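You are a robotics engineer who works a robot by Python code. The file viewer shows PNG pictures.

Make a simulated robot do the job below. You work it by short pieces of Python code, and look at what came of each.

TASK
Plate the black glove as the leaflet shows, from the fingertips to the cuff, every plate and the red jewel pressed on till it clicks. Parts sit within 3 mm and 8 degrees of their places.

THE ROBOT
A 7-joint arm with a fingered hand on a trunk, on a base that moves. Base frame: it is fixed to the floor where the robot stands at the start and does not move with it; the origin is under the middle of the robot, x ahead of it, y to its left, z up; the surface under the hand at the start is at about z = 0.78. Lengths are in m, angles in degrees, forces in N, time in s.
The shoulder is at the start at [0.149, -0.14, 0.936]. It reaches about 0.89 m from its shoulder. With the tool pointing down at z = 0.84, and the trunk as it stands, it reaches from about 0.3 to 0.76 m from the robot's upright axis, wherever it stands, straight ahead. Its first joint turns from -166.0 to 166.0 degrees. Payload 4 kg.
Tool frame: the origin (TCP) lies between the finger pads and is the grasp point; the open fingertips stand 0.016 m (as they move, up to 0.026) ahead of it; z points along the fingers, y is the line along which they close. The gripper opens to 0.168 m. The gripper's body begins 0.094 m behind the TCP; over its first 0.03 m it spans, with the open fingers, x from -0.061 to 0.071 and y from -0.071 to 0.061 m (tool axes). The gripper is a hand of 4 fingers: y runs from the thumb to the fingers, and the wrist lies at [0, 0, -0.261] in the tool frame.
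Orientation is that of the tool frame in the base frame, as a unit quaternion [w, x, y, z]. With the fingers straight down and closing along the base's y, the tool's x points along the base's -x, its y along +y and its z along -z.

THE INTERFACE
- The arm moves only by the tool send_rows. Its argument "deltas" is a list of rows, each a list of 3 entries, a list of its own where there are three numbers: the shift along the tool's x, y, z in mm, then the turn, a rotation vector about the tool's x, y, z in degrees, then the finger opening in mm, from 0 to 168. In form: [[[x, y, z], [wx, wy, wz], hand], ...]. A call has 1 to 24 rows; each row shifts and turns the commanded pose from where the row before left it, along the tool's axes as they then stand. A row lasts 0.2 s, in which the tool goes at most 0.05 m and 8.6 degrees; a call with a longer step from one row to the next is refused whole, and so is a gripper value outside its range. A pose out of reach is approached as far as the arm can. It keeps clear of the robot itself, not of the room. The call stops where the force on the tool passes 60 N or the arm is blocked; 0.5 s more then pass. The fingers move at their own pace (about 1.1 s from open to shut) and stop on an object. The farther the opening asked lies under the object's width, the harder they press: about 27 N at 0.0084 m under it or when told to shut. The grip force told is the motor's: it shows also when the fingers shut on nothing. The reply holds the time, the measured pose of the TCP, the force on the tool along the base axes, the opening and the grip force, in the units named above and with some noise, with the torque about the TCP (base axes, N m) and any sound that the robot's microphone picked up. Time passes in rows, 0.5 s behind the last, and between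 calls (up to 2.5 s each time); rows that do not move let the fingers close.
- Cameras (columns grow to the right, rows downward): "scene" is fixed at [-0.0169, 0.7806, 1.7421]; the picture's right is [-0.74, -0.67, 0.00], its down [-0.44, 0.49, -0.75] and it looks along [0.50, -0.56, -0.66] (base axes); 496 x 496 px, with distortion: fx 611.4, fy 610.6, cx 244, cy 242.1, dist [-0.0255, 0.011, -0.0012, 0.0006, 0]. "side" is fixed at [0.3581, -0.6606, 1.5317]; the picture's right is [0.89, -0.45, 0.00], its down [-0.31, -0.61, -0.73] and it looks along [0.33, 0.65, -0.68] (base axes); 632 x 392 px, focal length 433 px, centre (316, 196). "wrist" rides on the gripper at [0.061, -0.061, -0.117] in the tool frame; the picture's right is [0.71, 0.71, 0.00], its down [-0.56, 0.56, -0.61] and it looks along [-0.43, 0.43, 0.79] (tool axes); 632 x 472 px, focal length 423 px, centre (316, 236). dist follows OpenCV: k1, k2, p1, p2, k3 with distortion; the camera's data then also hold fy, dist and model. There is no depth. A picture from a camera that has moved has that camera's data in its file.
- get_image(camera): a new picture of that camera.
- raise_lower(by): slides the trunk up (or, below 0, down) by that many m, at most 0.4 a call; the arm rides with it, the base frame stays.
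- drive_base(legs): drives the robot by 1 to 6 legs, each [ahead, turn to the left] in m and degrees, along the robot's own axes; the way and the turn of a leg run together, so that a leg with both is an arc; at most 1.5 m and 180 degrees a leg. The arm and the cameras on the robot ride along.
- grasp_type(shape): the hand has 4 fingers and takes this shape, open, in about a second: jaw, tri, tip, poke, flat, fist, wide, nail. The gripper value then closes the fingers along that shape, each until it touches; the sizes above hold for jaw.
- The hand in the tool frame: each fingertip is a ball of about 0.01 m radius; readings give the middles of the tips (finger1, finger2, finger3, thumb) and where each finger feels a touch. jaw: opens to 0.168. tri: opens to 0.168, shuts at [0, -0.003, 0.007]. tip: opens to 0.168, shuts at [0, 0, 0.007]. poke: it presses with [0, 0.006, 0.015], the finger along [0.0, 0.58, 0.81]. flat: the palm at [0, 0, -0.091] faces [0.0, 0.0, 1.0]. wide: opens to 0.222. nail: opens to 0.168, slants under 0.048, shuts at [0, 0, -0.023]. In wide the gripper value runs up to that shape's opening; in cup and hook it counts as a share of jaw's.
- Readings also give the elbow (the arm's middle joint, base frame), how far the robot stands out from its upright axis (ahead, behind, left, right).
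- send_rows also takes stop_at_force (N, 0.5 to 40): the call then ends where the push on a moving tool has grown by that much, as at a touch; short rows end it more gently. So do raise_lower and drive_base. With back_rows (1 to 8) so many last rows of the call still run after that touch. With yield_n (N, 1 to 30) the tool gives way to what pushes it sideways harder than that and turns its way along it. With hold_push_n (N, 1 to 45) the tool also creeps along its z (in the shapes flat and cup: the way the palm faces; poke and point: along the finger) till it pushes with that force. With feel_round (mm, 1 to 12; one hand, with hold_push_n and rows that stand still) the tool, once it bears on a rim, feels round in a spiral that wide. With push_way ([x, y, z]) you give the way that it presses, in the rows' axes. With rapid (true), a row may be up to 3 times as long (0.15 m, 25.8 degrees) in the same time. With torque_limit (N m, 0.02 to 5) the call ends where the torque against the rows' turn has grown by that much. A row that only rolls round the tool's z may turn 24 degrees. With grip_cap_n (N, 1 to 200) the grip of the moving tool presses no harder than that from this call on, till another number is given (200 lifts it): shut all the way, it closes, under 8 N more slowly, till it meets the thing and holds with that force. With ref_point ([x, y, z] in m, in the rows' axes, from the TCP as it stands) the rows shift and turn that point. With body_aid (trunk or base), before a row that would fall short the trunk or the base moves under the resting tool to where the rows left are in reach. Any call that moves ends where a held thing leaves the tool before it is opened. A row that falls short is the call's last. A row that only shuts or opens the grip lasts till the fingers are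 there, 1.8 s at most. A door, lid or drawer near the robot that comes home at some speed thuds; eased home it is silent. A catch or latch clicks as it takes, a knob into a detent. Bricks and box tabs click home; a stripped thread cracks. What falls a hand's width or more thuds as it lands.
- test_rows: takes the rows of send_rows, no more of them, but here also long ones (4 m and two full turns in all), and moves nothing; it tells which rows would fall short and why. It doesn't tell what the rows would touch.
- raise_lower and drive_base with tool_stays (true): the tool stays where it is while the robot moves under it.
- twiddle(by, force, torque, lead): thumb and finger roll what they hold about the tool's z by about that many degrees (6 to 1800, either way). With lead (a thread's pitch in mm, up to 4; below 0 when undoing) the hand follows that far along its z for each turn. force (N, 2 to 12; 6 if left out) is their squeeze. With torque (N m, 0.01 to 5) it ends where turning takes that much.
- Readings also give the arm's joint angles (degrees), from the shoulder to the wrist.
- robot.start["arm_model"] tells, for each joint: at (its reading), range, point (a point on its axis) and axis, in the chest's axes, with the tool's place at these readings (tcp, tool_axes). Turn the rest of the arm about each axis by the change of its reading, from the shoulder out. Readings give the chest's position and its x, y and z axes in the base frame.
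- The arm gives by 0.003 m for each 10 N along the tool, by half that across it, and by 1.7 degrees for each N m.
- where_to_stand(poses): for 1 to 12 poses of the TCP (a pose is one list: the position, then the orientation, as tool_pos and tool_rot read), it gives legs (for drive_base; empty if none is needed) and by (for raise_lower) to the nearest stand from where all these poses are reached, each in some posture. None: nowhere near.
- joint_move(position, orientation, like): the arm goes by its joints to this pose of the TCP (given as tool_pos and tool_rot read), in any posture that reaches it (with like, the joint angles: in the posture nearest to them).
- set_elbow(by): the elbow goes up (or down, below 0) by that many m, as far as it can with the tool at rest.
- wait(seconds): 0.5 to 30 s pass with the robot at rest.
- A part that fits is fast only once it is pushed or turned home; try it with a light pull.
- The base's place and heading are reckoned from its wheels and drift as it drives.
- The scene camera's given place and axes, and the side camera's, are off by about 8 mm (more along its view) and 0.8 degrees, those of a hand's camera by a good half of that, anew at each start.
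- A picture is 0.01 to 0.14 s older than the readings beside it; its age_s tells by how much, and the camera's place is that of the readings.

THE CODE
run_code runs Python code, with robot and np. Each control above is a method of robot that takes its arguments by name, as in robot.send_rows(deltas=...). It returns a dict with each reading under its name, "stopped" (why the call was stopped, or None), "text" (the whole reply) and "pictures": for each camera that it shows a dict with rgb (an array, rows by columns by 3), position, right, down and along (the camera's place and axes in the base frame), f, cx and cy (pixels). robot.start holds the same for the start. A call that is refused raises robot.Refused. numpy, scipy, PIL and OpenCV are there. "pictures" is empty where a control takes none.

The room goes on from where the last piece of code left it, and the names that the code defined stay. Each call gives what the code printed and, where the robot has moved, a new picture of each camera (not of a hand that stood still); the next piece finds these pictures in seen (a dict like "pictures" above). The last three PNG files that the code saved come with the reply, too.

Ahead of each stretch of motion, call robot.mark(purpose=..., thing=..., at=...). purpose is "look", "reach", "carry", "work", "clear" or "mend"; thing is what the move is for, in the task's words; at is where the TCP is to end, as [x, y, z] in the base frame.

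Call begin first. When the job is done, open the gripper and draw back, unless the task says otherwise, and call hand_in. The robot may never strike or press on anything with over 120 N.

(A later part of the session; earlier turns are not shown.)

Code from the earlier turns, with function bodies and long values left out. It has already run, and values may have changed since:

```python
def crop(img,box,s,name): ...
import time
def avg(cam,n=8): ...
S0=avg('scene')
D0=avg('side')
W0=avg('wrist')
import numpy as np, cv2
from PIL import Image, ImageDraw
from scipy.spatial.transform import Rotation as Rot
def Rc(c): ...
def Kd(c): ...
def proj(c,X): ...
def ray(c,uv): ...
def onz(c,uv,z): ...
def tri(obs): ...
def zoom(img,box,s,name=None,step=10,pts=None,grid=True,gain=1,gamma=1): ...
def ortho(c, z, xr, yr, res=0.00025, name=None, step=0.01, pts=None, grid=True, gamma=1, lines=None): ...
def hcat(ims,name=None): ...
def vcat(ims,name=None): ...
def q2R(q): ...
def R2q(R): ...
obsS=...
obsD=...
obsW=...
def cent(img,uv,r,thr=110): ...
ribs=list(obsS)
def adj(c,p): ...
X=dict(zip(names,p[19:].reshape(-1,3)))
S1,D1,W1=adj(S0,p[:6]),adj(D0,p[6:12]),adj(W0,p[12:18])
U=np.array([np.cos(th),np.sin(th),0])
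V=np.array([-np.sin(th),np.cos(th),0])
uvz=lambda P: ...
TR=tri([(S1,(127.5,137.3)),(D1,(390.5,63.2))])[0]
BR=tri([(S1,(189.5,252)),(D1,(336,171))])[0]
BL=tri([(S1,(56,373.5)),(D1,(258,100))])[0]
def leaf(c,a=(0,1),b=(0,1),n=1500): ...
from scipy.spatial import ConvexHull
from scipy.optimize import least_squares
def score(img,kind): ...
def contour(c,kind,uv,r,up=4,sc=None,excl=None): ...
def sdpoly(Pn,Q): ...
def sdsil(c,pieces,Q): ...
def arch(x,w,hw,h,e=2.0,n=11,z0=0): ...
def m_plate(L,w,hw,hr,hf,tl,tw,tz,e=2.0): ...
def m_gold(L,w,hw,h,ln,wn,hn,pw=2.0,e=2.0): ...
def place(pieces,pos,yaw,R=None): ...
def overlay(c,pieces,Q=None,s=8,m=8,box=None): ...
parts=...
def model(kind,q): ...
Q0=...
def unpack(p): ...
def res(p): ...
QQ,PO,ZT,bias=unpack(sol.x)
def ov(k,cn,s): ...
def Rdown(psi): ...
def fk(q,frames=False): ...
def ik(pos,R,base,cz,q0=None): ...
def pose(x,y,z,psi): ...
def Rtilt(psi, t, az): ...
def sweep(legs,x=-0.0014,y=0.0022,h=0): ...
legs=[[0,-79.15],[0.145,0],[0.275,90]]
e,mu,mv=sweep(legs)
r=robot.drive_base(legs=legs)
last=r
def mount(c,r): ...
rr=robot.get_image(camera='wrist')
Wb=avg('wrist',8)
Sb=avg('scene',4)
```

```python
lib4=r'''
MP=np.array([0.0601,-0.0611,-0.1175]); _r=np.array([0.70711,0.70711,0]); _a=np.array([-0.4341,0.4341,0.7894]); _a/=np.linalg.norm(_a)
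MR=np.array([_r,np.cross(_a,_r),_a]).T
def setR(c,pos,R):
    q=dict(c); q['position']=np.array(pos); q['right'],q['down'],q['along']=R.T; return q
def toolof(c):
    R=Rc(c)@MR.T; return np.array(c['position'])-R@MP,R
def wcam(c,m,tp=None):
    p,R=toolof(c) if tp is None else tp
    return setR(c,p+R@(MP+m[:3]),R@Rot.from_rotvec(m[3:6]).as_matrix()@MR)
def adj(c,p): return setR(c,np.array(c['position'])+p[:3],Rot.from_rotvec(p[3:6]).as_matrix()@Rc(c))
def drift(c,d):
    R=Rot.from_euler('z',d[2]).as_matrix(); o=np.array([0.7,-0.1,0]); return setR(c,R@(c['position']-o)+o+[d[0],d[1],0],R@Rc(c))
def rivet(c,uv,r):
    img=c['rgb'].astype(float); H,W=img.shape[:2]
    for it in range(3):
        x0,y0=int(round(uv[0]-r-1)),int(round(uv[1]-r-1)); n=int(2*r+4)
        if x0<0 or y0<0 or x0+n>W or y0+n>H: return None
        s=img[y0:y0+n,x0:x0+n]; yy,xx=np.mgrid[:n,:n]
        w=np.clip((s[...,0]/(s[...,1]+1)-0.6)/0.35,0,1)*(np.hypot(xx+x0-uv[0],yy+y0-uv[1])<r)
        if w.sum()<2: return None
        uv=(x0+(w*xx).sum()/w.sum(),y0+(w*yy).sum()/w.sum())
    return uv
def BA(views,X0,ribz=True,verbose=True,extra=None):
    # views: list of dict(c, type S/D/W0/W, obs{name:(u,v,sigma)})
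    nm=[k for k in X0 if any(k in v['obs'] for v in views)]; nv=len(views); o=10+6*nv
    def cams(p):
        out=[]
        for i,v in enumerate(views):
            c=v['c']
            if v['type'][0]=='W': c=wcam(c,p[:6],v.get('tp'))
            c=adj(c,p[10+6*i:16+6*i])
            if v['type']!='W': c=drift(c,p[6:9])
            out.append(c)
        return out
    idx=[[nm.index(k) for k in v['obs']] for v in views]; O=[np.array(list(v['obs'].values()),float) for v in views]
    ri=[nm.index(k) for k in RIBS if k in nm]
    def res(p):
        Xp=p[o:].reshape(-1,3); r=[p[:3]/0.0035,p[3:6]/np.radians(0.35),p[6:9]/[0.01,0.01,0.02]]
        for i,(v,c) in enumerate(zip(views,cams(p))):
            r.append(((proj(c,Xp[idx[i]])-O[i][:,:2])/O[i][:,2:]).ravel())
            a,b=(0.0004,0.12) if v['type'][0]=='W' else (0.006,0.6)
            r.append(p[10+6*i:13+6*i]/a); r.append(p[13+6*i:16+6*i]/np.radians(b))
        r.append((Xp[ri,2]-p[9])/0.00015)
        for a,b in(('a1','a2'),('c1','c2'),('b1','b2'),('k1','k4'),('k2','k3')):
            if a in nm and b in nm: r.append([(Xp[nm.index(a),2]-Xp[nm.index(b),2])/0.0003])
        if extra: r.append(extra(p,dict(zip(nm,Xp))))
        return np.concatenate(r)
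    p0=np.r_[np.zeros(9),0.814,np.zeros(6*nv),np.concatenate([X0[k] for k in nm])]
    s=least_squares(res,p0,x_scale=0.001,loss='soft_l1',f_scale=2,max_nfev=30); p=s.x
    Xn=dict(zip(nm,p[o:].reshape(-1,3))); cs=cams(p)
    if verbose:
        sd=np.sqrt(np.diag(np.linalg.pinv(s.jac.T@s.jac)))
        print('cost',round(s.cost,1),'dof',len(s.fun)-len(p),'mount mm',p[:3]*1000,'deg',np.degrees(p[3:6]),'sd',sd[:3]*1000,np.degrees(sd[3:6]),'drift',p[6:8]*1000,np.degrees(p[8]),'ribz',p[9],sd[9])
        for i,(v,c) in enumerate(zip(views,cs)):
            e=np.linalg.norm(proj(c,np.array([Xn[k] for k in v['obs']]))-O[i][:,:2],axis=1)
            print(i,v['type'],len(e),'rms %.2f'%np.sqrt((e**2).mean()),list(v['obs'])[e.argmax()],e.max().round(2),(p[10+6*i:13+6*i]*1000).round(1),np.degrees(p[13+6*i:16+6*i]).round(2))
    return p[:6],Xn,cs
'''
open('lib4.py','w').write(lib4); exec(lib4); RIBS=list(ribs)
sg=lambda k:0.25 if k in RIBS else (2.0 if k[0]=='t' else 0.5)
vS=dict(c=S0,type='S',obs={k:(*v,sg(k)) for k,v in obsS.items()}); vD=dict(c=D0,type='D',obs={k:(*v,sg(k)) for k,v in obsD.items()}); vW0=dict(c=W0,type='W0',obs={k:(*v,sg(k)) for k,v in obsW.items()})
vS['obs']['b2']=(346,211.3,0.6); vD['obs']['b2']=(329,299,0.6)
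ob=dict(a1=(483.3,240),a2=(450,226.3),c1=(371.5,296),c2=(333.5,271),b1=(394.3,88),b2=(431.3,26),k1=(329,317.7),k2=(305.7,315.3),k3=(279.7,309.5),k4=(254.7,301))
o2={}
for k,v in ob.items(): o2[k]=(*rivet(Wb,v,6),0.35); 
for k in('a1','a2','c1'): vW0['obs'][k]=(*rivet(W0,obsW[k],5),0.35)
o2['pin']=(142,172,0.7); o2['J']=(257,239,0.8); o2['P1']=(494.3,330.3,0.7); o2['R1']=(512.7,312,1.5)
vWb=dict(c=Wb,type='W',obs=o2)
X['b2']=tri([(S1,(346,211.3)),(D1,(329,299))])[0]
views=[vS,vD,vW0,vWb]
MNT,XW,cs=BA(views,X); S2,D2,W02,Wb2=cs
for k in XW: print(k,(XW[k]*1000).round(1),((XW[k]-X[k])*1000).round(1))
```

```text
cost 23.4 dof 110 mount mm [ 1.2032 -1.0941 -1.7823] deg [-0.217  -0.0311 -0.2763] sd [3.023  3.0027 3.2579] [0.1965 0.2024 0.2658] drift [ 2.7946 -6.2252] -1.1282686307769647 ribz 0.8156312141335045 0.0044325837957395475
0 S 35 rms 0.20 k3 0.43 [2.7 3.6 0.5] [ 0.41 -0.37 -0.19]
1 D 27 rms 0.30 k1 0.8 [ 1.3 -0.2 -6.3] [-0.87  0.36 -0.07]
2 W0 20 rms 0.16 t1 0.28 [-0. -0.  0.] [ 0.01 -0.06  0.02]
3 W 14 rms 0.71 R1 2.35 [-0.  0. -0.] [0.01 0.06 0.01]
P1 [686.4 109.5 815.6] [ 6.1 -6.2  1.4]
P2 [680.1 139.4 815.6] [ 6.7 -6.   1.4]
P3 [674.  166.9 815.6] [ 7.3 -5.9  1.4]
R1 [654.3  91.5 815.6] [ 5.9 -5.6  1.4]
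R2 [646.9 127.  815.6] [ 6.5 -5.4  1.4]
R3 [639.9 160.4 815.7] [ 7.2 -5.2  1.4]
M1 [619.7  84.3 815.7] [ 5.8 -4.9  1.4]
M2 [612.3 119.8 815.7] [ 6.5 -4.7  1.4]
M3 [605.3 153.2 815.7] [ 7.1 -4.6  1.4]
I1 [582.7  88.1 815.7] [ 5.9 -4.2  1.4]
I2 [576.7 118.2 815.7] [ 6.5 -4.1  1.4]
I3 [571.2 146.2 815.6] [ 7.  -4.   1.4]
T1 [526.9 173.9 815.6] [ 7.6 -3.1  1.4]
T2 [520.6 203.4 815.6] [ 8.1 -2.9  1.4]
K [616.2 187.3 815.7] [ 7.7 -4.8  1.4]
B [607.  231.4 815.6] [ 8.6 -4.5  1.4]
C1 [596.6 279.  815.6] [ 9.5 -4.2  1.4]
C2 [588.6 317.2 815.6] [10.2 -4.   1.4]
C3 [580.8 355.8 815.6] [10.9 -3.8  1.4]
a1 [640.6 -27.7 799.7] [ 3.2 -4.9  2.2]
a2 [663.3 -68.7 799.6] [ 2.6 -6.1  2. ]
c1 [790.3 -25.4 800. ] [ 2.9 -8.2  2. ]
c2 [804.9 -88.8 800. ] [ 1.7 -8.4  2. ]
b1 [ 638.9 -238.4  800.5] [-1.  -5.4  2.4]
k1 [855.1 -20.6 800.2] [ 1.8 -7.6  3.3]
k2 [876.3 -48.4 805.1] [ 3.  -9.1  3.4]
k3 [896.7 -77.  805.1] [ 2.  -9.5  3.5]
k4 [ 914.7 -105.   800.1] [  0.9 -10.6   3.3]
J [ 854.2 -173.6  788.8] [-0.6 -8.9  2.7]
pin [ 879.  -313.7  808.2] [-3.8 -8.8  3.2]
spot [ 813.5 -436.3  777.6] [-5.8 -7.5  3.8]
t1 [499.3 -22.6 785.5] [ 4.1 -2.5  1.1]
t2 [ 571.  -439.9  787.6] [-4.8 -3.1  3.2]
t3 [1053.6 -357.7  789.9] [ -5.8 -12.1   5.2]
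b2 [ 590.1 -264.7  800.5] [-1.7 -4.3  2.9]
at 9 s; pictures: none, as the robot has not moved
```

```python
lib5=r'''
def m_pl(L,wr,wf,hwr,hwf,hr,hf,tl,tw,tz,e):
    body=np.r_[arch(-L/2,wr,hwr,hr,e,13),arch(L/2,wf,hwf,hf,e,13)]
    T=[]
    for s in(0,0.4,0.7,0.9,1):
        k=np.sqrt(1-(0.95*s)**2); T.append(arch(L/2+tl*s,tw*k,tz,tz+(hf-tz)*(0.5+0.5*k),2,7,tz))
    return [body/1000,np.concatenate(T)/1000]
def m_jewel(d,hw,h):
    T=[];a=np.linspace(0,2*np.pi,25)[:-1]
    for rr,z in[(1,0),(1,hw)]+[(np.cos(b),hw+(h-hw)*np.sin(b)) for b in(0.4,0.8,1.2,1.5)]: T.append(np.c_[d/2*rr*np.cos(a),d/2*rr*np.sin(a),np.full(24,z)])
    return [np.concatenate(T)/1000]
def model(kind,q=None):
    q=QQ[kind] if q is None else q
    return m_gold(*q) if kind=='gold' else (m_jewel(*q) if kind=='jewel' else m_pl(*q))
def lab(c):
    if '_lab' not in c or c['_id'] is not c['rgb']:
        c['_lab']=cv2.cvtColor(c['rgb'].astype(np.float32)/255,cv2.COLOR_RGB2Lab)*np.array([0.7,1,1],np.float32); c['_id']=c['rgb']
    return c['_lab']
def edges(c,pieces,rng=3,step=1.5,thr=5,mask=None):
    Ls=lab(c); H,W=Ls.shape[:2]; polys=[]
    for p in pieces:
        u=proj(c,p); polys.append(u[ConvexHull(u).vertices])
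    Pn=[];N=[]
    for i,Vv in enumerate(polys):
        Vv=np.r_[Vv,Vv[:1]]; seg=np.diff(Vv,axis=0); ln=np.linalg.norm(seg,axis=1); cum=np.r_[0,np.cumsum(ln)]
        s=np.arange(0,cum[-1],step); k=np.searchsorted(cum,s,side='right')-1
        q=Vv[k]+seg[k]*((s-cum[k])/ln[k])[:,None]; n=np.c_[seg[k,1],-seg[k,0]]/ln[k][:,None]
        ok=np.ones(len(q),bool)
        for j,o in enumerate(polys):
            if j!=i: ok&=sdpoly(o,q)>0.7
        Pn.append(q[ok]);N.append(n[ok])
    Pn=np.concatenate(Pn);N=np.concatenate(N)
    ts=np.arange(rng+0.75,-rng-0.76,-0.25); G=Pn[:,None]+N[:,None]*ts[None,:,None]; Tn=np.c_[-N[:,1],N[:,0]][:,None]
    pr=np.mean([cv2.remap(Ls,(G+Tn*a)[...,0].astype(np.float32),(G+Tn*a)[...,1].astype(np.float32),cv2.INTER_LINEAR) for a in(-0.8,0,0.8)],0)
    g=np.linalg.norm(pr[:,4:]-pr[:,:-4],axis=-1); tt=ts[2:-2]; out=[]
    for i in range(len(Pn)):
        if not(2<Pn[i,0]<W-3 and 2<Pn[i,1]<H-3): continue
        if mask is not None and mask[int(round(Pn[i,1])),int(round(Pn[i,0]))]: continue
        gi=g[i]; m=gi.max()
        if m<thr: continue
        lm=[j for j in range(1,len(gi)-1) if gi[j]>=gi[j-1] and gi[j]>gi[j+1] and gi[j]>max(0.55*m,thr)]
        if not lm: continue
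        j=lm[0]; a,b=max(0,j-3),min(len(gi),j+4); w=np.clip(gi[a:b]-0.6*gi[j],0,None)
        out.append(Pn[i]+N[i]*(w*tt[a:b]).sum()/w.sum())
    return np.array(out).reshape(-1,2)
def fitkind(kind,items,z,shape=True,rngs=(3,2,1.5),prior=None,fz=False):
    # items: {name:[cams]} ; updates PO and QQ
    ks=list(items); nq=len(QQ[kind]) if shape else 0; E={}
    for rng in rngs:
        E={(k,i):edges(c,place(model(kind),[PO[k][0]/1000,PO[k][1]/1000,z],PO[k][2]),rng*c.get('rs',1),mask=c.get('mask')) for k in ks for i,c in enumerate(items[k])}
        def res(p):
            mdl=model(kind,p[:nq] if shape else None); r=[]; zz=p[-1]/1000 if fz else z
            for j,k in enumerate(ks):
                po=p[nq+3*j:nq+3*j+3]; pcs=place(mdl,[po[0]/1000,po[1]/1000,zz],po[2])
                for i,c in enumerate(items[k]):
                    if len(E[k,i]): r.append(sdsil(c,pcs,E[k,i])/0.3*c.get('wt',1))
                r.append([(po[2]-PO[k][2])/30])
            if shape: r.append((p[:nq]-Q0[kind])/QS[kind])
            return np.concatenate(r)
        p0=np.r_[QQ[kind] if shape else [],np.concatenate([PO[k] for k in ks]),[z*1000] if fz else []]
        s=least_squares(res,p0,loss='cauchy',f_scale=1.5,max_nfev=8)
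        if shape: QQ[kind]=s.x[:nq]
        if fz: z=s.x[-1]/1000
        for j,k in enumerate(ks): PO[k]=s.x[nq+3*j:nq+3*j+3]
    return E,z,np.median(abs(s.fun))*0.3
def pcs_of(k,z=None): return place(model(KIND[k]),[PO[k][0]/1000,PO[k][1]/1000,ZT if z is None else z],PO[k][2])
'''
open('lib5.py','w').write(lib5); exec(lib5)
KIND={k:v[0] for k,v in parts.items()}
dd=np.array([0.0028,-0.0062]); Rd=Rot.from_euler('z',-1.128,degrees=True).as_matrix()[:2,:2]
PO={k:np.r_[(Rd@(v[:2]/1000-[0.7,-0.1])+[0.7,-0.1]+dd)*1000,v[2]-1.13] for k,v in PO.items()}
Q0=dict(gold=np.array([34,20,7,12,16,6,8,2.5]),short=np.array([24,20,20,7,10,12,18,7,15,13,2.]),long=np.array([35,20,20,7,10,12,18,7,15,13,2.]),silver=np.array([30,20,20,7,10,12,18,7,15,13,2.]))
QS=dict(gold=np.array([3,2,2,2,3,2,2,0.5]),**{k:np.array([4,2,2,2,2,2,2,2,2,2,0.4]) for k in('short','long','silver')})
QQ={k:v.copy() for k,v in Q0.items()}; ZT=0.783
Sb2=dict(S2); Sb2['rgb']=Sb['rgb']
def vis(k):
    L=[Sb2,D2]
    if k in('Ga','Gb','gs1','gl1'): L.append(W02)
    if k not in('gs3','gl2'): L.append(Wb2)
    return L
t=time.time(); EE={}
for kind in('gold','short','long','silver'):
    E,z,e=fitkind(kind,{k:vis(k) for k in PO if KIND[k]==kind},ZT,fz=True); EE.update(E); print(kind,QQ[kind].round(1),round(z*1000,1),round(e,2),round(time.time()-t))
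    for k in PO:
        if KIND[k]==kind: EE[k,'z']=z
for k in PO: print(k,PO[k].round(1))
ks=[k for k in PO if k not in('gs3','gl2')]
vcat([hcat([overlay(Wb2,pcs_of(k,EE[k,'z']),EE[k,len(vis(k))-1],7,4) for k in kk]) for kk in(ks[:6],ks[6:])],'a.png')
```

```text
gold [33.7 19.8  8.8 11.9 14.6  5.6  9.1  2.6] 782.9 0.16 7
short [24.9 19.8 21.6  5.1 -0.  11.  19.3  6.4 13.5 13.3  2.1] 782.3 0.16 12
long [35.9 20.  21.5  4.2  1.3 11.8 18.8  6.7 14.1 13.7  2.3] 782.6 0.12 14
silver [29.8 19.7 21.   7.   6.6 11.6 17.5  6.5 13.  16.3  2.2] 783.5 0.12 23
Ga [706.9 -14.1 -76.9]
Gb [ 714.4 -118.3  112.7]
Gc [ 746.6 -173.7   39.7]
Gd [ 746.5 -286.6   86.9]
Ge [ 976.9 -146.6 -108.7]
gs1 [ 556.7  -90.2 -126.5]
gs2 [972.4 -93.4 -13.2]
gs3 [1018.3 -281.6  -51.7]
gl1 [ 571.9 -165.8 -129.1]
gl2 [ 592.8 -361.6  110.3]
S1 [ 715.8 -233.8   59.7]
S2 [ 690.9 -344.6  102.1]
S3 [ 996.3 -225.    71.4]
S4 [ 947.1 -303.9   95.2]
at 9 s; pictures: a.png
```

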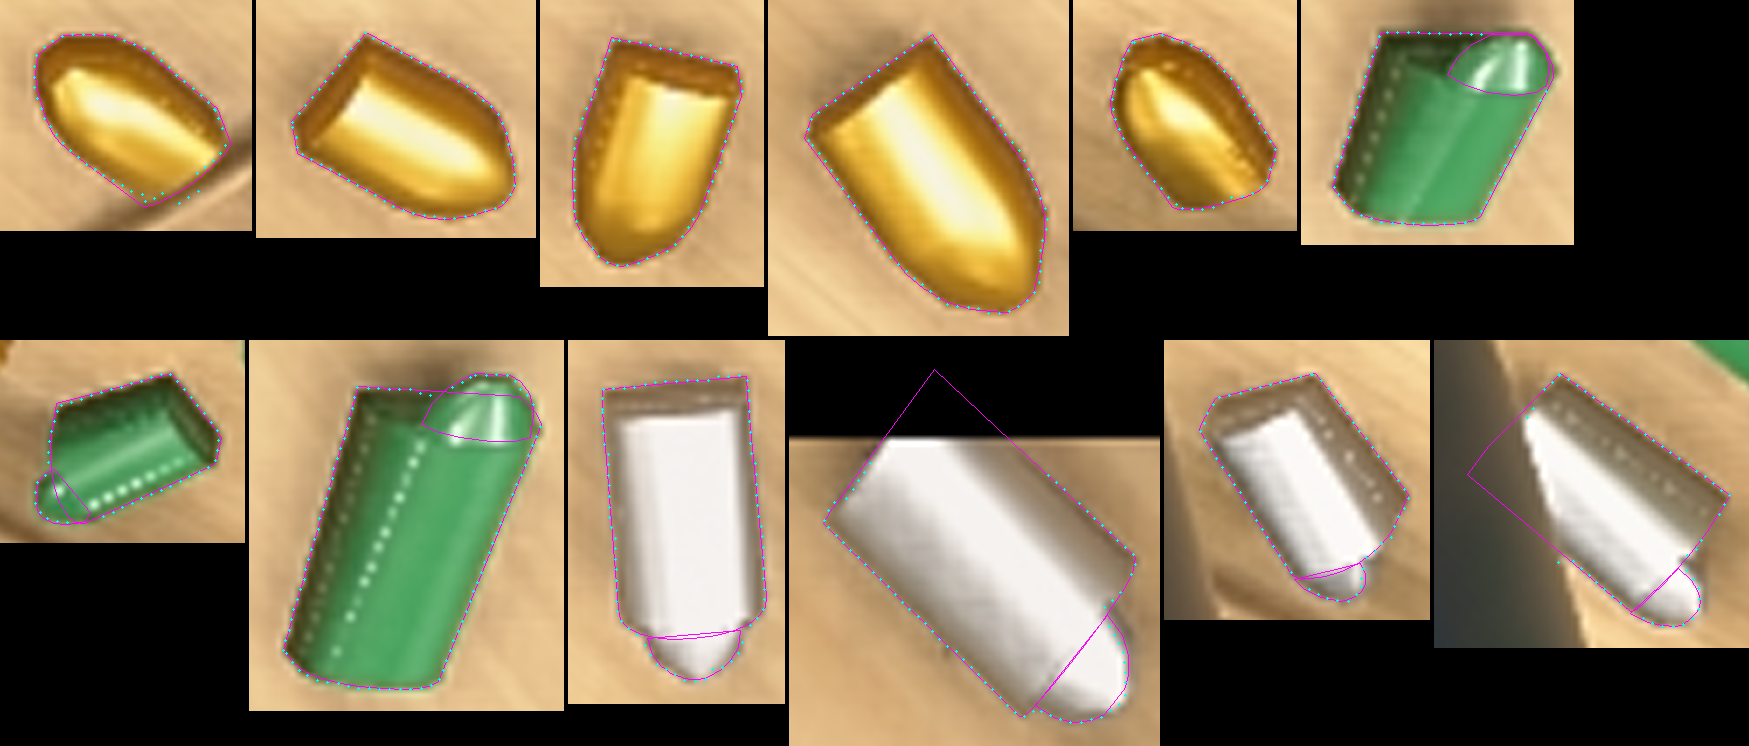

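```python
def fromriv(a,b,sign):
    d=XW[b]-XW[a]; yw=np.degrees(np.arctan2(d[1],d[0]))+90*sign; return np.r_[(XW[a]+XW[b])[:2]*500,yw]
PO['cA']=fromriv('a1','a2',-1); PO['cB']=fromriv('b1','b2',-1); PO['cC']=fromriv('c1','c2',-1); PO['Kn']=fromriv('k1','k4',-1); PO['Bk']=np.array([878,-314,-177.]); PO['Jw']=np.array([854.2,-173.6,0])
for k in('cA','cB','cC','Kn','Bk'): KIND[k]=k
KIND['Jw']='jewel'
Q0.update(cA=np.array([38,77,77,7,8,12,19,7,55,14,2.5]),cB=np.array([38,92,92,7,8,12,19,7,65,14,2.5]),cC=np.array([38,108,108,7,8,12,19,7,78,14,2.5]),Kn=np.array([30,126,126,7,8,12,19,7,90,14,2.5]),Bk=np.array([57,85,122,7,8,14,21,7,85,14,2.5]),jewel=np.array([24,5,11.]))
for k in('cA','cB','cC','Kn','Bk'): QS[k]=np.array([3,8,8,3,3,3,3,2,15,3,0.6]); QQ[k]=Q0[k].copy()
QS['jewel']=np.array([3,3,3.]); QQ['jewel']=Q0['jewel'].copy()
ZT=0.7827
ims=[]
for k in('cA','cB','cC','Kn','Bk','Jw'):
    L=[Sb2,D2]+([W02] if k=='cA' else [])+[Wb2]
    E,z,e=fitkind(KIND[k],{k:L},ZT,rngs=(4,3,2,1.5)); print(k,QQ[KIND[k]].round(1),PO[k].round(1),round(e,2))
    ims.append(hcat([overlay(c,pcs_of(k),E[k,i],4 if c['f']==423 else 7,4) for i,c in enumerate(L)]))
vcat(ims[:3],'a.png'); vcat(ims[3:],'b.png')
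```

```text
<string>:39: RuntimeWarning: divide by zero encountered in power
<string>:54: RuntimeWarning: invalid value encountered in matmul
Traceback (most recent call last):
  File "code23", line 14, in <module>
    E,z,e=fitkind(KIND[k],{k:L},ZT,rngs=(4,3,2,1.5)); print(k,QQ[KIND[k]].round(1),PO[k].round(1),round(e,2))
          ~~~~~~~^^^^^^^^^^^^^^^^^^^^^^^^^^^^^^^^^^^
ValueError: Points cannot contain NaN
at 9 s; pictures: none, as the robot has not moved
```

```python
def arch(x,w,hw,h,e=2.0,n=11,z0=0):
    e=float(np.clip(e,1.0,5)); hw=max(hw,z0)
    a=np.linspace(0,np.pi,n); y=w/2*np.sign(np.cos(a))*np.abs(np.cos(a))**(2/e); z=hw+(h-hw)*np.sin(a).clip(0)**(2/e)
    return np.r_[np.c_[np.full(n,x),y,z],[[x,-w/2,z0],[x,w/2,z0]]]
for k in('cA','cB','cC','Kn','Bk'): print(k,PO[k]); QQ[k]=Q0[k].copy()
PO['cA']=fromriv('a1','a2',-1); PO['cB']=fromriv('b1','b2',-1); PO['cC']=fromriv('c1','c2',-1); PO['Kn']=fromriv('k1','k4',-1); PO['Bk']=np.array([878,-314,-177.])
vcat([hcat([overlay(c,pcs_of(k),None,3 if c['f']==423 else 5,4) for c in(Sb2,D2,Wb2)]) for k in('cA','cB','cC','Kn','Bk')],'a.png')
```

```text
cA [ 651.9636  -48.2139 -151.0105]
cB [ 614.495  -251.5955 -241.6444]
cC [ 797.6095  -57.0883 -167.0474]
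Kn [ 884.8938  -62.8078 -144.7408]
Bk [ 878. -314. -177.]
at 9 s; pictures: a.png
```

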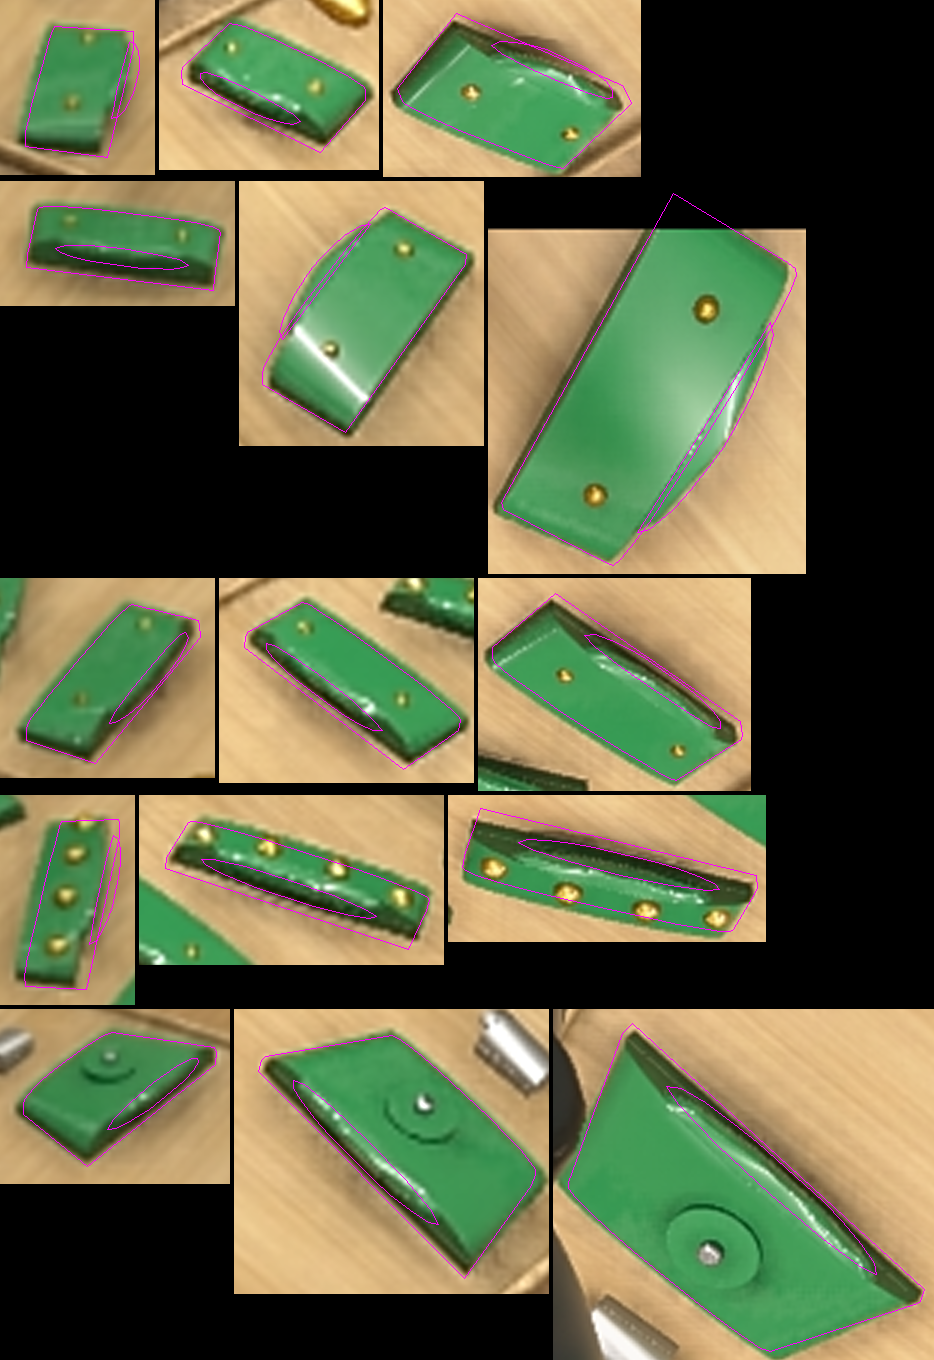

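```python
PO['cB'][2]+=360
ims=[]
for k in('cA','cB','cC','Kn','Bk','Jw'):
    if k!='Jw' and k!='Bk':
        a=np.radians(PO[k][2]); PO[k][:2]-=(3 if k=='Kn' else 1.5)*np.array([np.cos(a),np.sin(a)])
    L=[Sb2,D2]+([W02] if k=='cA' else [])+[Wb2]
    E,z,e=fitkind(KIND[k],{k:L},ZT,rngs=(3.5,3,2,1.5)); print(k,QQ[KIND[k]].round(1),PO[k].round(1),round(e,2))
    ims.append(hcat([overlay(c,pcs_of(k),E[k,i],4 if c['f']==423 else 7,4) for i,c in enumerate(L)]))
vcat(ims[:3],'a.png'); vcat(ims[3:],'b.png')
```

```text
cA [38.  79.9 76.1  6.   4.3 11.9 20.2  5.7 52.6 14.   2.6] [ 654.6  -46.9 -151.1] 0.11
cB [37.8 95.5 91.7  7.1  6.7 13.  22.2  7.3 62.9 16.6  2.3] [ 615.7 -253.5  118.4] 0.09
cC [ 37.8 111.1 106.9   6.4   7.8  12.2  19.8   7.   78.   14.    2.4] [ 800.8  -56.3 -167. ] 0.08
Kn [ 29.9 121.7 127.7   6.7   6.5  12.2  19.9   5.9  87.   11.4   2.3] [ 890.6  -60.  -144.2] 0.09
Bk [ 57.5  90.6 120.3   8.4   3.2  13.2  34.6   7.   85.   14.    2. ] [ 879.4 -313.8 -177. ] 0.08
Jw [25.3  9.3 11. ] [ 854.4 -173.    -3.8] 0.12
at 9 s; pictures: a.png, b.png
```

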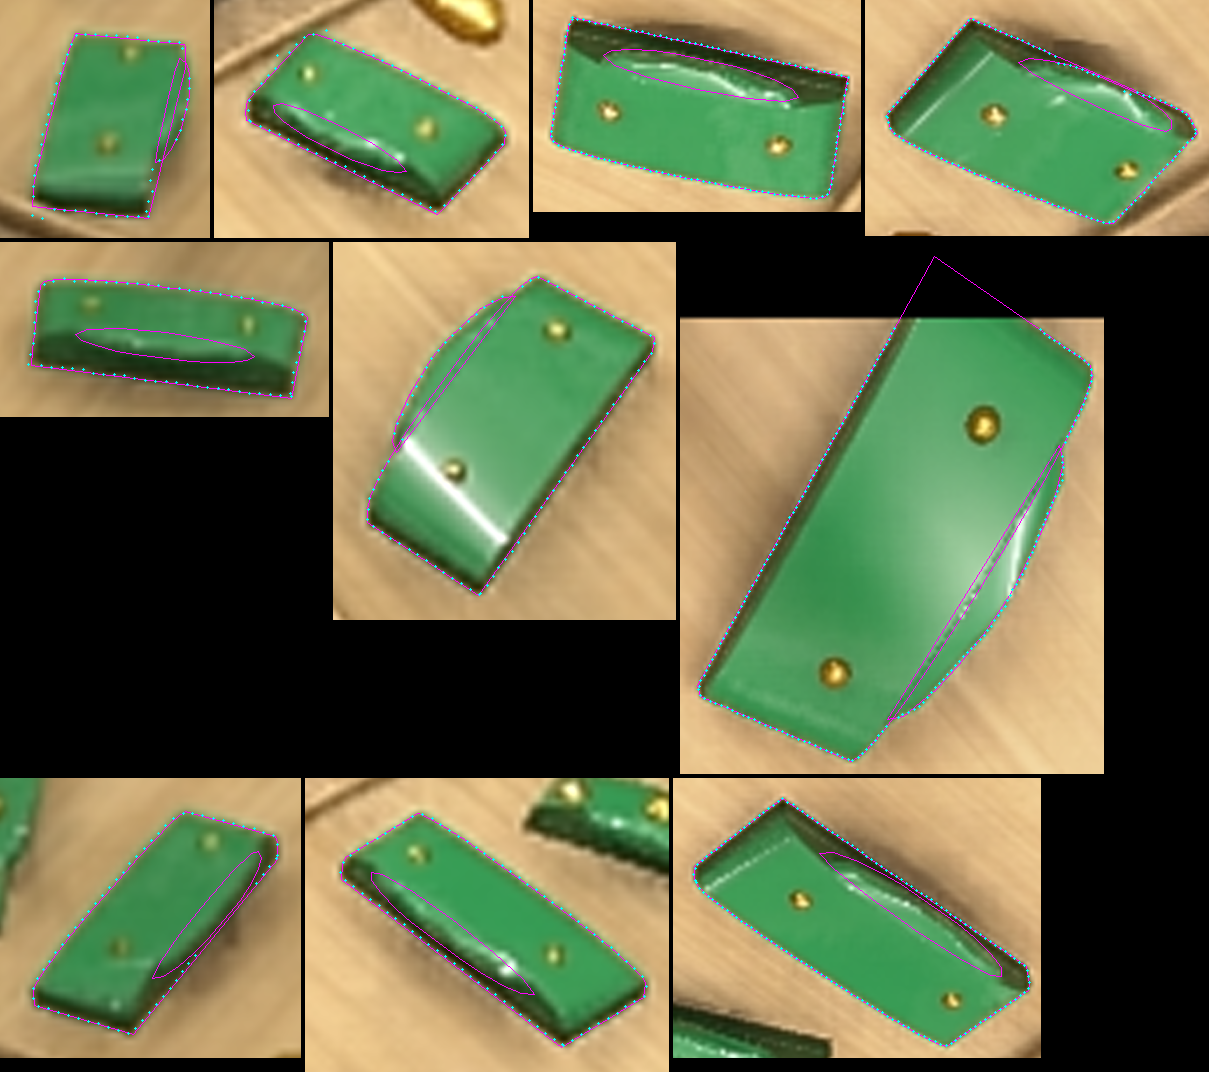

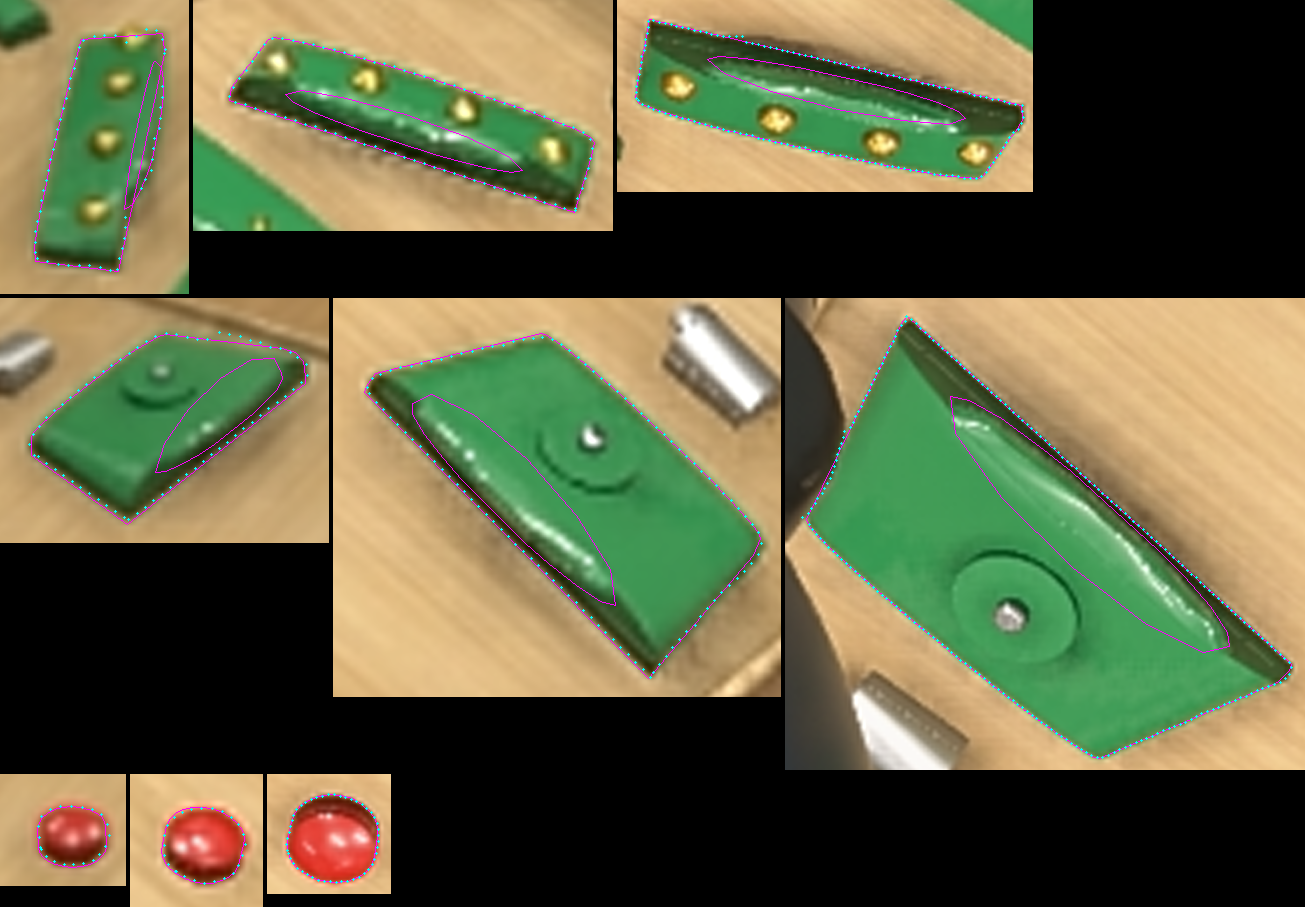

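```python
QQ['Bk'][[4,6,9]]=[7,21,14]; QQ['Kn'][9]=14
lib6=r'''
from scipy.spatial import cKDTree
def Rtilt(psi,t=0,az=0):
    a=np.radians(az); return Rot.from_rotvec(np.array([np.sin(a),-np.cos(a),0])*np.radians(t)).as_matrix()@Rdown(psi)
def Rh(psi,pitch=0,roll=0):
    # pitch>0 : the +x idle finger goes up ; roll>0 : the +y finger goes up
    return Rdown(psi)@Rot.from_euler('y',pitch,degrees=True).as_matrix()@Rot.from_euler('x',-roll,degrees=True).as_matrix()
def psi_of(R): return np.degrees(np.arctan2(R[1,0],R[0,0]))
def surf(pieces,d=0.002):
    out=[]
    for p in pieces:
        h=ConvexHull(p)
        for s in h.simplices:
            a,b,c=p[s]; n=int(max(np.linalg.norm(b-a),np.linalg.norm(c-a))/d)+1
            i,j=np.meshgrid(np.arange(n+1),np.arange(n+1)); m=i+j<=n
            out.append(a+np.outer(i[m]/n,b-a)+np.outer(j[m]/n,c-a))
    P=np.concatenate(out); _,ix=np.unique(np.round(P/(d*0.7)).astype(int),axis=0,return_index=True); return P[ix]
def handpts(o):
    L=[]; y=o/2+10
    def seg(a,b,ra,rb,n,tag):
        for t in np.linspace(0,1,n): L.append((*(np.array(a)*(1-t)+np.array(b)*t),ra*(1-t)+rb*t,tag))
    for s in(1,-1):
        seg((0,s*y,7),(0,s*y,-25),10,12,4,0); seg((0,s*y,-25),(0,s*max(y+15,55),-65),12,14,4,1); seg((0,s*max(y+15,55),-65),(0,s*50,-110),14,18,4,1)
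        seg((s*124,0,-13),(s*50,0,-105),10.5,16,9,2)
    seg((0,0,-135),(0,0,-150),62,55,2,3); seg((0,0,-170),(0,0,-261),42,55,4,3); seg((61,-61,-117),(70,-70,-135),24,24,2,4)
    return np.array(L)
TAG=['tip','finger','idle','body','camera']
def clearance(pos,R,o,skip=(),tips=True):
    H=handpts(o); P=np.asarray(pos)+H[:,:3]/1000@R.T; r=H[:,3]/1000; res=[]
    for k,T in OB.items():
        if k in skip: continue
        d=T.query(P)[0]-r
        if not tips: d=np.where(H[:,4]==0,9,d)
        i=d.argmin(); res.append((round(d[i]*1000,1),k,TAG[int(H[i,4])]))
    d=P[:,2]-r-ZT; d=np.where(H[:,4]==0,9,d); i=d.argmin(); res.append((round(d[i]*1000,1),'tray',TAG[int(H[i,4])]))
    return sorted(res)
def cur(r=None):
    r=r or last; return np.array(r['tool_pos']),q2R(r['tool_rot'])
def path(start,vias,vmax=40,wmax=8.3,acc=14,round_=0.03,end_v=None):
    # vias: list of (pos,R,opening); returns list of (pos,R,opening) one per row
    pts=[start]+list(vias); P=[];Rv=[];O=[]
    for a,b in zip(pts[:-1],pts[1:]):
        rv=Rot.from_matrix(a[1].T@b[1]).as_rotvec(); L=max(np.linalg.norm(np.array(b[0])-a[0])*1000,np.degrees(np.linalg.norm(rv))*vmax/wmax,0.5)
        for t in np.linspace(0,1,max(int(L/0.5),2),endpoint=False):
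            P.append(np.array(a[0])*(1-t)+np.array(b[0])*t); Rv.append(a[1]@Rot.from_rotvec(rv*t).as_matrix()); O.append(a[2]*(1-t)+b[2]*t)
    P.append(np.array(pts[-1][0],float));Rv.append(pts[-1][1]);O.append(pts[-1][2]); P=np.array(P);Rv=np.array(Rv);O=np.array(O); n=len(P)
    if len(pts)>2 and round_>0:
        w=int(round_*2000); i=np.arange(n); h=np.minimum(np.minimum(i,n-1-i)//2,w)
        C=np.r_[np.zeros((1,3)),np.cumsum(P,0)]; P=(C[i+h+1]-C[i-h])/(2*h+1)[:,None]
    RR=Rot.from_matrix(Rv); da=np.degrees((RR[:-1].inv()*RR[1:]).magnitude())
    s=np.r_[0,np.cumsum(np.maximum(np.maximum(np.linalg.norm(np.diff(P,axis=0),axis=1)*1000,da*vmax/wmax),1e-6))]; S=s[-1]
    for N in range(1,200):
        k=np.arange(N); v=np.minimum(np.minimum((k+0.7)*acc,(N-k-0.5)*(end_v or acc)),vmax)
        if v.sum()>=S: break
    ss=np.cumsum(v)/v.sum()*S; out=[]
    for x in ss:
        j=min(np.searchsorted(s,x-1e-9),n-1); j0=max(j-1,0); t=0 if j==j0 else np.clip((x-s[j0])/(s[j]-s[j0]),0,1)
        out.append((P[j0]*(1-t)+P[j]*t,Rv[j0]@Rot.from_rotvec(Rot.from_matrix(Rv[j0].T@Rv[j]).as_rotvec()*t).as_matrix(),O[j0]*(1-t)+O[j]*t))
    return out
def torows(start,poses):
    rows=[];p,R=start[0],start[1]
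    for q,Rq,o in poses:
        rows.append([[round(float(x),3) for x in R.T@(q-p)*1000],[round(float(x),3) for x in np.degrees(Rot.from_matrix(R.T@Rq).as_rotvec())],round(float(o),1)]); p,R=q,Rq
    return rows
def brief(r):
    ex={k:r[k] for k in r if k not in STD}
    R=q2R(r['tool_rot'])
    print('t',r['time_s'],'pos',(np.array(r['tool_pos'])*1000).round(1),'psi %.1f'%(psi_of(R)%360),'z',R[:,2].round(3),'F',r['contact_force'],'w %.1f'%(r['grip_width']*1000),'gf',r['gripper_force'],'q',r['joint angles'],'stop',r['stopped'],ex)
def send(rows,**kw):
    global last,OPEN
    for i in range(0,len(rows),24):
        last=robot.send_rows(deltas=rows[i:i+24],**kw); brief(last); LOG.append(last['text'])
        OPEN=rows[min(i+23,len(rows)-1)][2]
        if last['stopped']: break
    return last
def checkpath(poses,skip=(),tips=True):
    m=(99,)
    for i,(p,R,o) in enumerate(poses):
        c=clearance(p,R,o if o>0 else 20,skip,tips)[0]
        if c[0]<m[0]: m=c+(i,)
    return m
def plan(vias,skip=(),start=None,test=True,**kw):
    st=start or (*cur(),OPEN); poses=path(st,vias,**kw); rows=torows(st,poses)
    print(len(rows),'rows, clearance',checkpath(poses,skip))
    if test:
        if len(rows)<=24: tr=rows
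        else: tr=torows(st,[poses[int(i)] for i in np.linspace(0,len(poses)-1,24)])
        print(robot.test_rows(deltas=tr)['text'].split('\n')[0])
    return rows
'''
open('lib6.py','w').write(lib6); exec(lib6)
STD=set(robot.start.keys()); LOG=[]; OPEN=168
o_=np.array([0.7,-0.1,0]); Rd3=Rot.from_euler('z',-1.128,degrees=True).as_matrix(); old2new=lambda P:(np.asarray(P)-o_)@Rd3.T+o_+[0.0028,-0.0062,0]
def box(u0,u1,v0,v1,z0,z1): return old2new(np.array([u*U+v*V+[0,0,z] for u in(u0,u1) for v in(v0,v1) for z in(z0,z1)]))
OB={k:cKDTree(surf(pcs_of(k))) for k in PO}
# re-measure backboard with the new adjustment
bb=[tri([(S2,a),(D2,b)])[0] for a,b in[((230,75.5),(608,206.5)),((231.5,127),(570,262)),((236.5,27.5),(552,99.5))]]
U2=Rd3@U; V2=Rd3@V; print([ (p@U2,p@V2,p[2]) for p in bb],old2new(1.011*U-0.6*V)@U2)
print('bb line',[onz(D2,uv,0.777)@U2 for uv in[(570,262),(480,200),(400,145)]])
OB['backboard']=cKDTree(surf([box(1.009,1.02,-0.61,0.4,0.775,0.95)],0.004))
OB['shelf']=cKDTree(surf([box(0.90,1.0,-0.475,0.05,1.148,1.172)],0.005))
OB['wall']=cKDTree(surf([box(1.0,1.02,-0.8,0.4,1.05,1.4)],0.01))
LF=old2new(np.array([BL,BR,TR,BL+TR-BR])); OB['leaflet']=cKDTree(surf([np.r_[LF,LF[2:]*[1,1,0]+[0,0,0.777]]],0.004))
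gd=XW['K']-XW['C3']; GY=np.degrees(np.arctan2(gd[1],gd[0])); print('glove yaw',GY)
ZG=XW['K'][2]-0.004
for k in('Ga','Gb','Gc','Gd','Ge','gs1','gs2','gs3','gl1','gl2','S1','S2','S3','S4'):
    print(k,clearance([*PO[k][:2]/1000,ZT+0.017],Rh(PO[k][2]+180),34,skip=(k,))[:3])
ortho(Sb2,ZG,(0.46,0.76),(0.0,0.46),0.0004,'a.png',step=0.02,pts=[XW[k] for k in RIBS])
```

```text
[(np.float64(1.0156525442842241), np.float64(-0.5945950407150997), np.float64(0.9459404152579517)), (np.float64(1.0141922533799737), np.float64(-0.5937999524297138), np.float64(0.7770576690171331)), (np.float64(0.907440115849921), np.float64(-0.46121140158618246), np.float64(1.153058232481728))] 1.0171108768338841
bb line [np.float64(1.0140801889736915), np.float64(1.0173779229462205), np.float64(1.0208665082063513)]
glove yaw -78.13851759775487
Ga [(np.float64(6.7), 'cA', 'tip'), (np.float64(10.4), 'Gb', 'idle'), (np.float64(19.5), 'tray', 'idle')]
Gb [(np.float64(12.6), 'cA', 'idle'), (np.float64(19.5), 'tray', 'idle'), (np.float64(23.8), 'Ga', 'idle')]
Gc [(np.float64(6.6), 'cB', 'idle'), (np.float64(10.9), 'Gb', 'tip'), (np.float64(12.9), 'cC', 'idle')]
Gd [(np.float64(8.5), 'Gc', 'idle'), (np.float64(19.5), 'tray', 'idle'), (np.float64(23.7), 'S1', 'tip')]
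Ge [(np.float64(7.6), 'backboard', 'idle'), (np.float64(13.0), 'wall', 'body'), (np.float64(13.4), 'S4', 'idle')]
gs1 [(np.float64(19.5), 'tray', 'idle'), (np.float64(20.6), 'cA', 'idle'), (np.float64(29.7), 'gl1', 'tip')]
gs2 [(np.float64(-12.0), 'backboard', 'idle'), (np.float64(0.4), 'Ge', 'tip'), (np.float64(8.6), 'wall', 'body')]
gs3 [(np.float64(-8.5), 'backboard', 'idle'), (np.float64(-4.9), 'wall', 'body'), (np.float64(19.5), 'tray', 'idle')]
gl1 [(np.float64(0.8), 'cA', 'idle'), (np.float64(19.5), 'tray', 'idle'), (np.float64(31.9), 'gs1', 'tip')]
gl2 [(np.float64(17.5), 'cB', 'idle'), (np.float64(19.5), 'tray', 'idle'), (np.float64(50.8), 'gl1', 'idle')]
S1 [(np.float64(13.0), 'Gd', 'tip'), (np.float64(18.2), 'cC', 'idle'), (np.float64(19.5), 'tray', 'idle')]
S2 [(np.float64(12.2), 'cB', 'idle'), (np.float64(19.5), 'tray', 'idle'), (np.float64(30.6), 'Gd', 'tip')]
S3 [(np.float64(1.9), 'backboard', 'idle'), (np.float64(7.3), 'wall', 'body'), (np.float64(19.5), 'tray', 'idle')]
S4 [(np.float64(2.4), 'Bk', 'tip'), (np.float64(19.5), 'tray', 'idle'), (np.float64(27.5), 'gs3', 'tip')]
at 9 s; pictures: a.png
```

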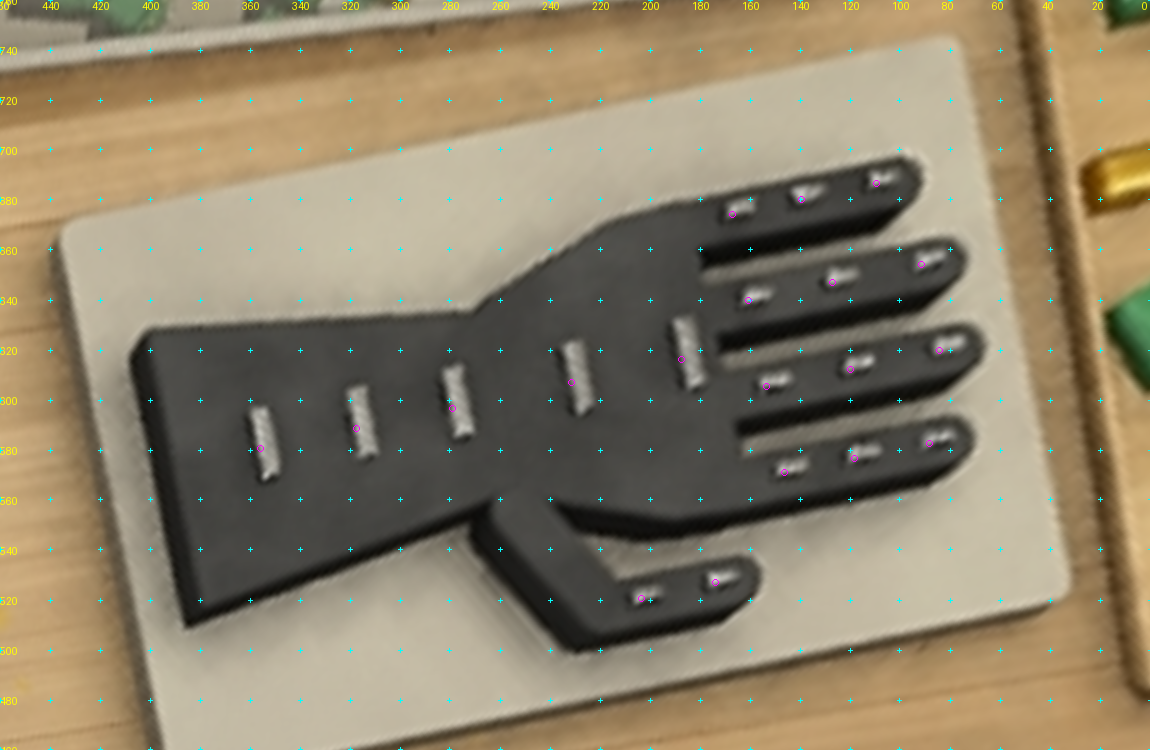

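```python
def glove_pieces():
    d=np.array([np.cos(np.radians(GY)),np.sin(np.radians(GY))]); n=np.array([-d[1],d[0]]); P=[]
    ex=lambda Q,z0=0.788,z1=ZG:np.array([[q[0],q[1],z] for q in Q for z in(z0,z1)])
    for f,b in(('P','P3'),('R','R3'),('M','M3'),('I','I3'),('T','T2')):
        t=XW[f+'1'][:2]+0.008*d; e=XW[b][:2]-0.02*d; a=np.linspace(-np.pi/2,np.pi/2,7)
        P.append(ex([t+0.0115*(np.cos(x)*d+np.sin(x)*n) for x in a]+[e+0.0115*n,e-0.0115*n]))
    P.append(ex([(0.68,0.18),(0.67,0.215),(0.633,0.272),(0.56,0.255),(0.552,0.19),(0.558,0.16)])); P.append(ex([(0.633,0.272),(0.627,0.40),(0.517,0.38),(0.56,0.255)])); P.append(ex([(0.56,0.24),(0.555,0.265),(0.505,0.225),(0.525,0.213)]))
    P.append(ex([(0.745,0.075),(0.67,0.435),(0.44,0.39),(0.52,0.03)],0.777,0.790))
    return P
OB['glove']=cKDTree(surf(glove_pieces(),0.003))
tgt=np.r_[PO['Gd'][:2]/1000,ZT+0.016+0.03]
rows=plan([(tgt,Rh(PO['Gd'][2]+180),36)])
robot.mark(purpose='reach',thing='gold fingertip plate',at=tgt.tolist())
send(rows); print(last['text'])
```

```text
13 rows, clearance (np.float64(24.6), 'Gd', 'tip', 12)
every row is in reach
t 12.3 pos [ 748.4 -287.7  829.6] psi 266.8 z [-0.001 -0.001 -1.   ] F [0.2, -0.4, -1.0] w 36.1 gf 0.3 q [106.3, -106.7, 74.5, 15.6, -72.1, 90.0, -95.3] stop None {"joints allow a turn about the tool's z of": [360.0, -80.0]}
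time_s: 12.3
tool_pos: [0.7484, -0.2877, 0.8296]
tool_rot: [-0.001, -0.687, 0.727, 0.0]
contact_force: [0.2, -0.4, -1.0]
ft_torque: [0.02, -0.03, -0.02]
grip_width: 0.0361
gripper_force: 0.3
shape: tip
fingertips: [[0.1207, 0.0002, -0.0104], [-0.0001, 0.0187, 0.0034], [-0.1209, 0.0003, -0.0097], [0.0005, -0.0223, 0.0036]]
joint angles: [106.3, -106.7, 74.5, 15.6, -72.1, 90.0, -95.3]
elbow: [0.5284, -0.3932, 1.0527]
joints allow a turn about the tool's z of: [360.0, -80.0]
trunk travel left (down, up): [-0.499, 0.091]
robot x, y, heading: [0.2313, -0.2843, 9.2]
stands out: [0.585, 0.263, 0.267, 0.267]
chest position: [0.2308, -0.2829, 1.019]
chest axes: [[0.9876, 0.1573, 0.0], [-0.1573, 0.9876, 0.0001], [0.0, -0.0001, 1.0]]
at 12 s; pictures: scene, wrist, side
```

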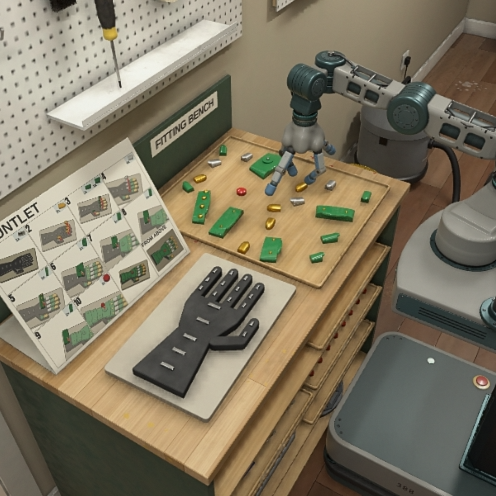

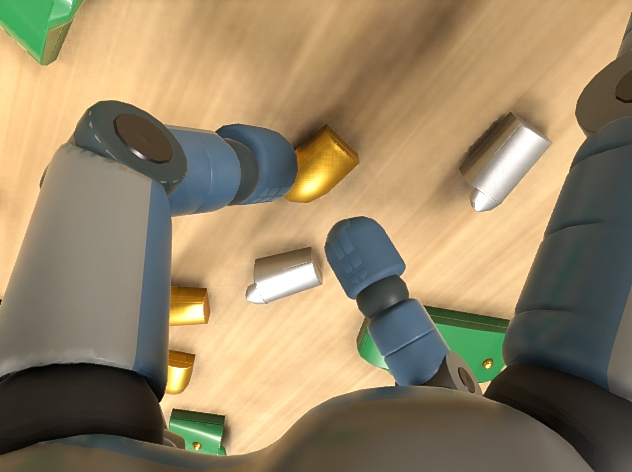

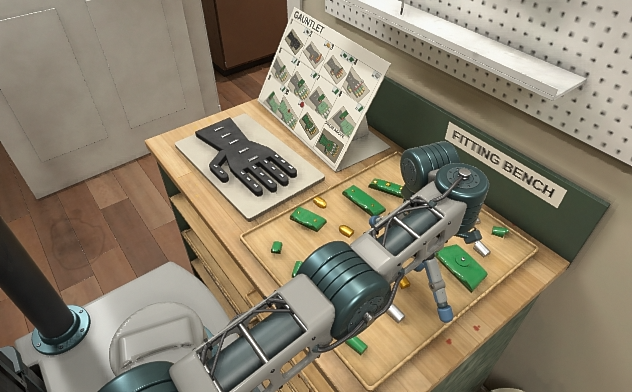

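```python
def shot(n=4):
    c=avg('wrist',n); c['r']=last; return c
Wc=shot(6); Wc2=wcam(Wc,MNT)
p_,R_=toolof(Wc); print(p_,cur()[0])
im=zoom(Wc['rgb'],(120,80,480,380),4,grid=False); d=ImageDraw.Draw(im)
f=lambda p:((p[0]-120+0.5)*4-0.5,(p[1]-80+0.5)*4-0.5)
for t_ in last['fingertips']:
    Pw=p_+R_@np.array(t_); u=proj(Wc2,Pw); rr_=0.01*423/np.linalg.norm(Pw-Wc2['position'])*4; x,y=f(u); d.ellipse([x-rr_,y-rr_,x+rr_,y+rr_],outline='red')
for k in('Gd','S1','S2','Gc','Gb'):
    for p in pcs_of(k):
        u=proj(Wc2,p); v=u[ConvexHull(u).vertices]; d.line([f(a) for a in v]+[f(v[0])],fill=(255,0,255))
im.save('a.png')
Sn=avg('scene',4); zoom(Sn['rgb'],(255,110,350,210),10,'b.png',grid=False)
```

```text
[ 0.7464 -0.2869  0.8299] [ 0.7484 -0.2877  0.8296]
at 12 s; pictures: a.png, b.png
```

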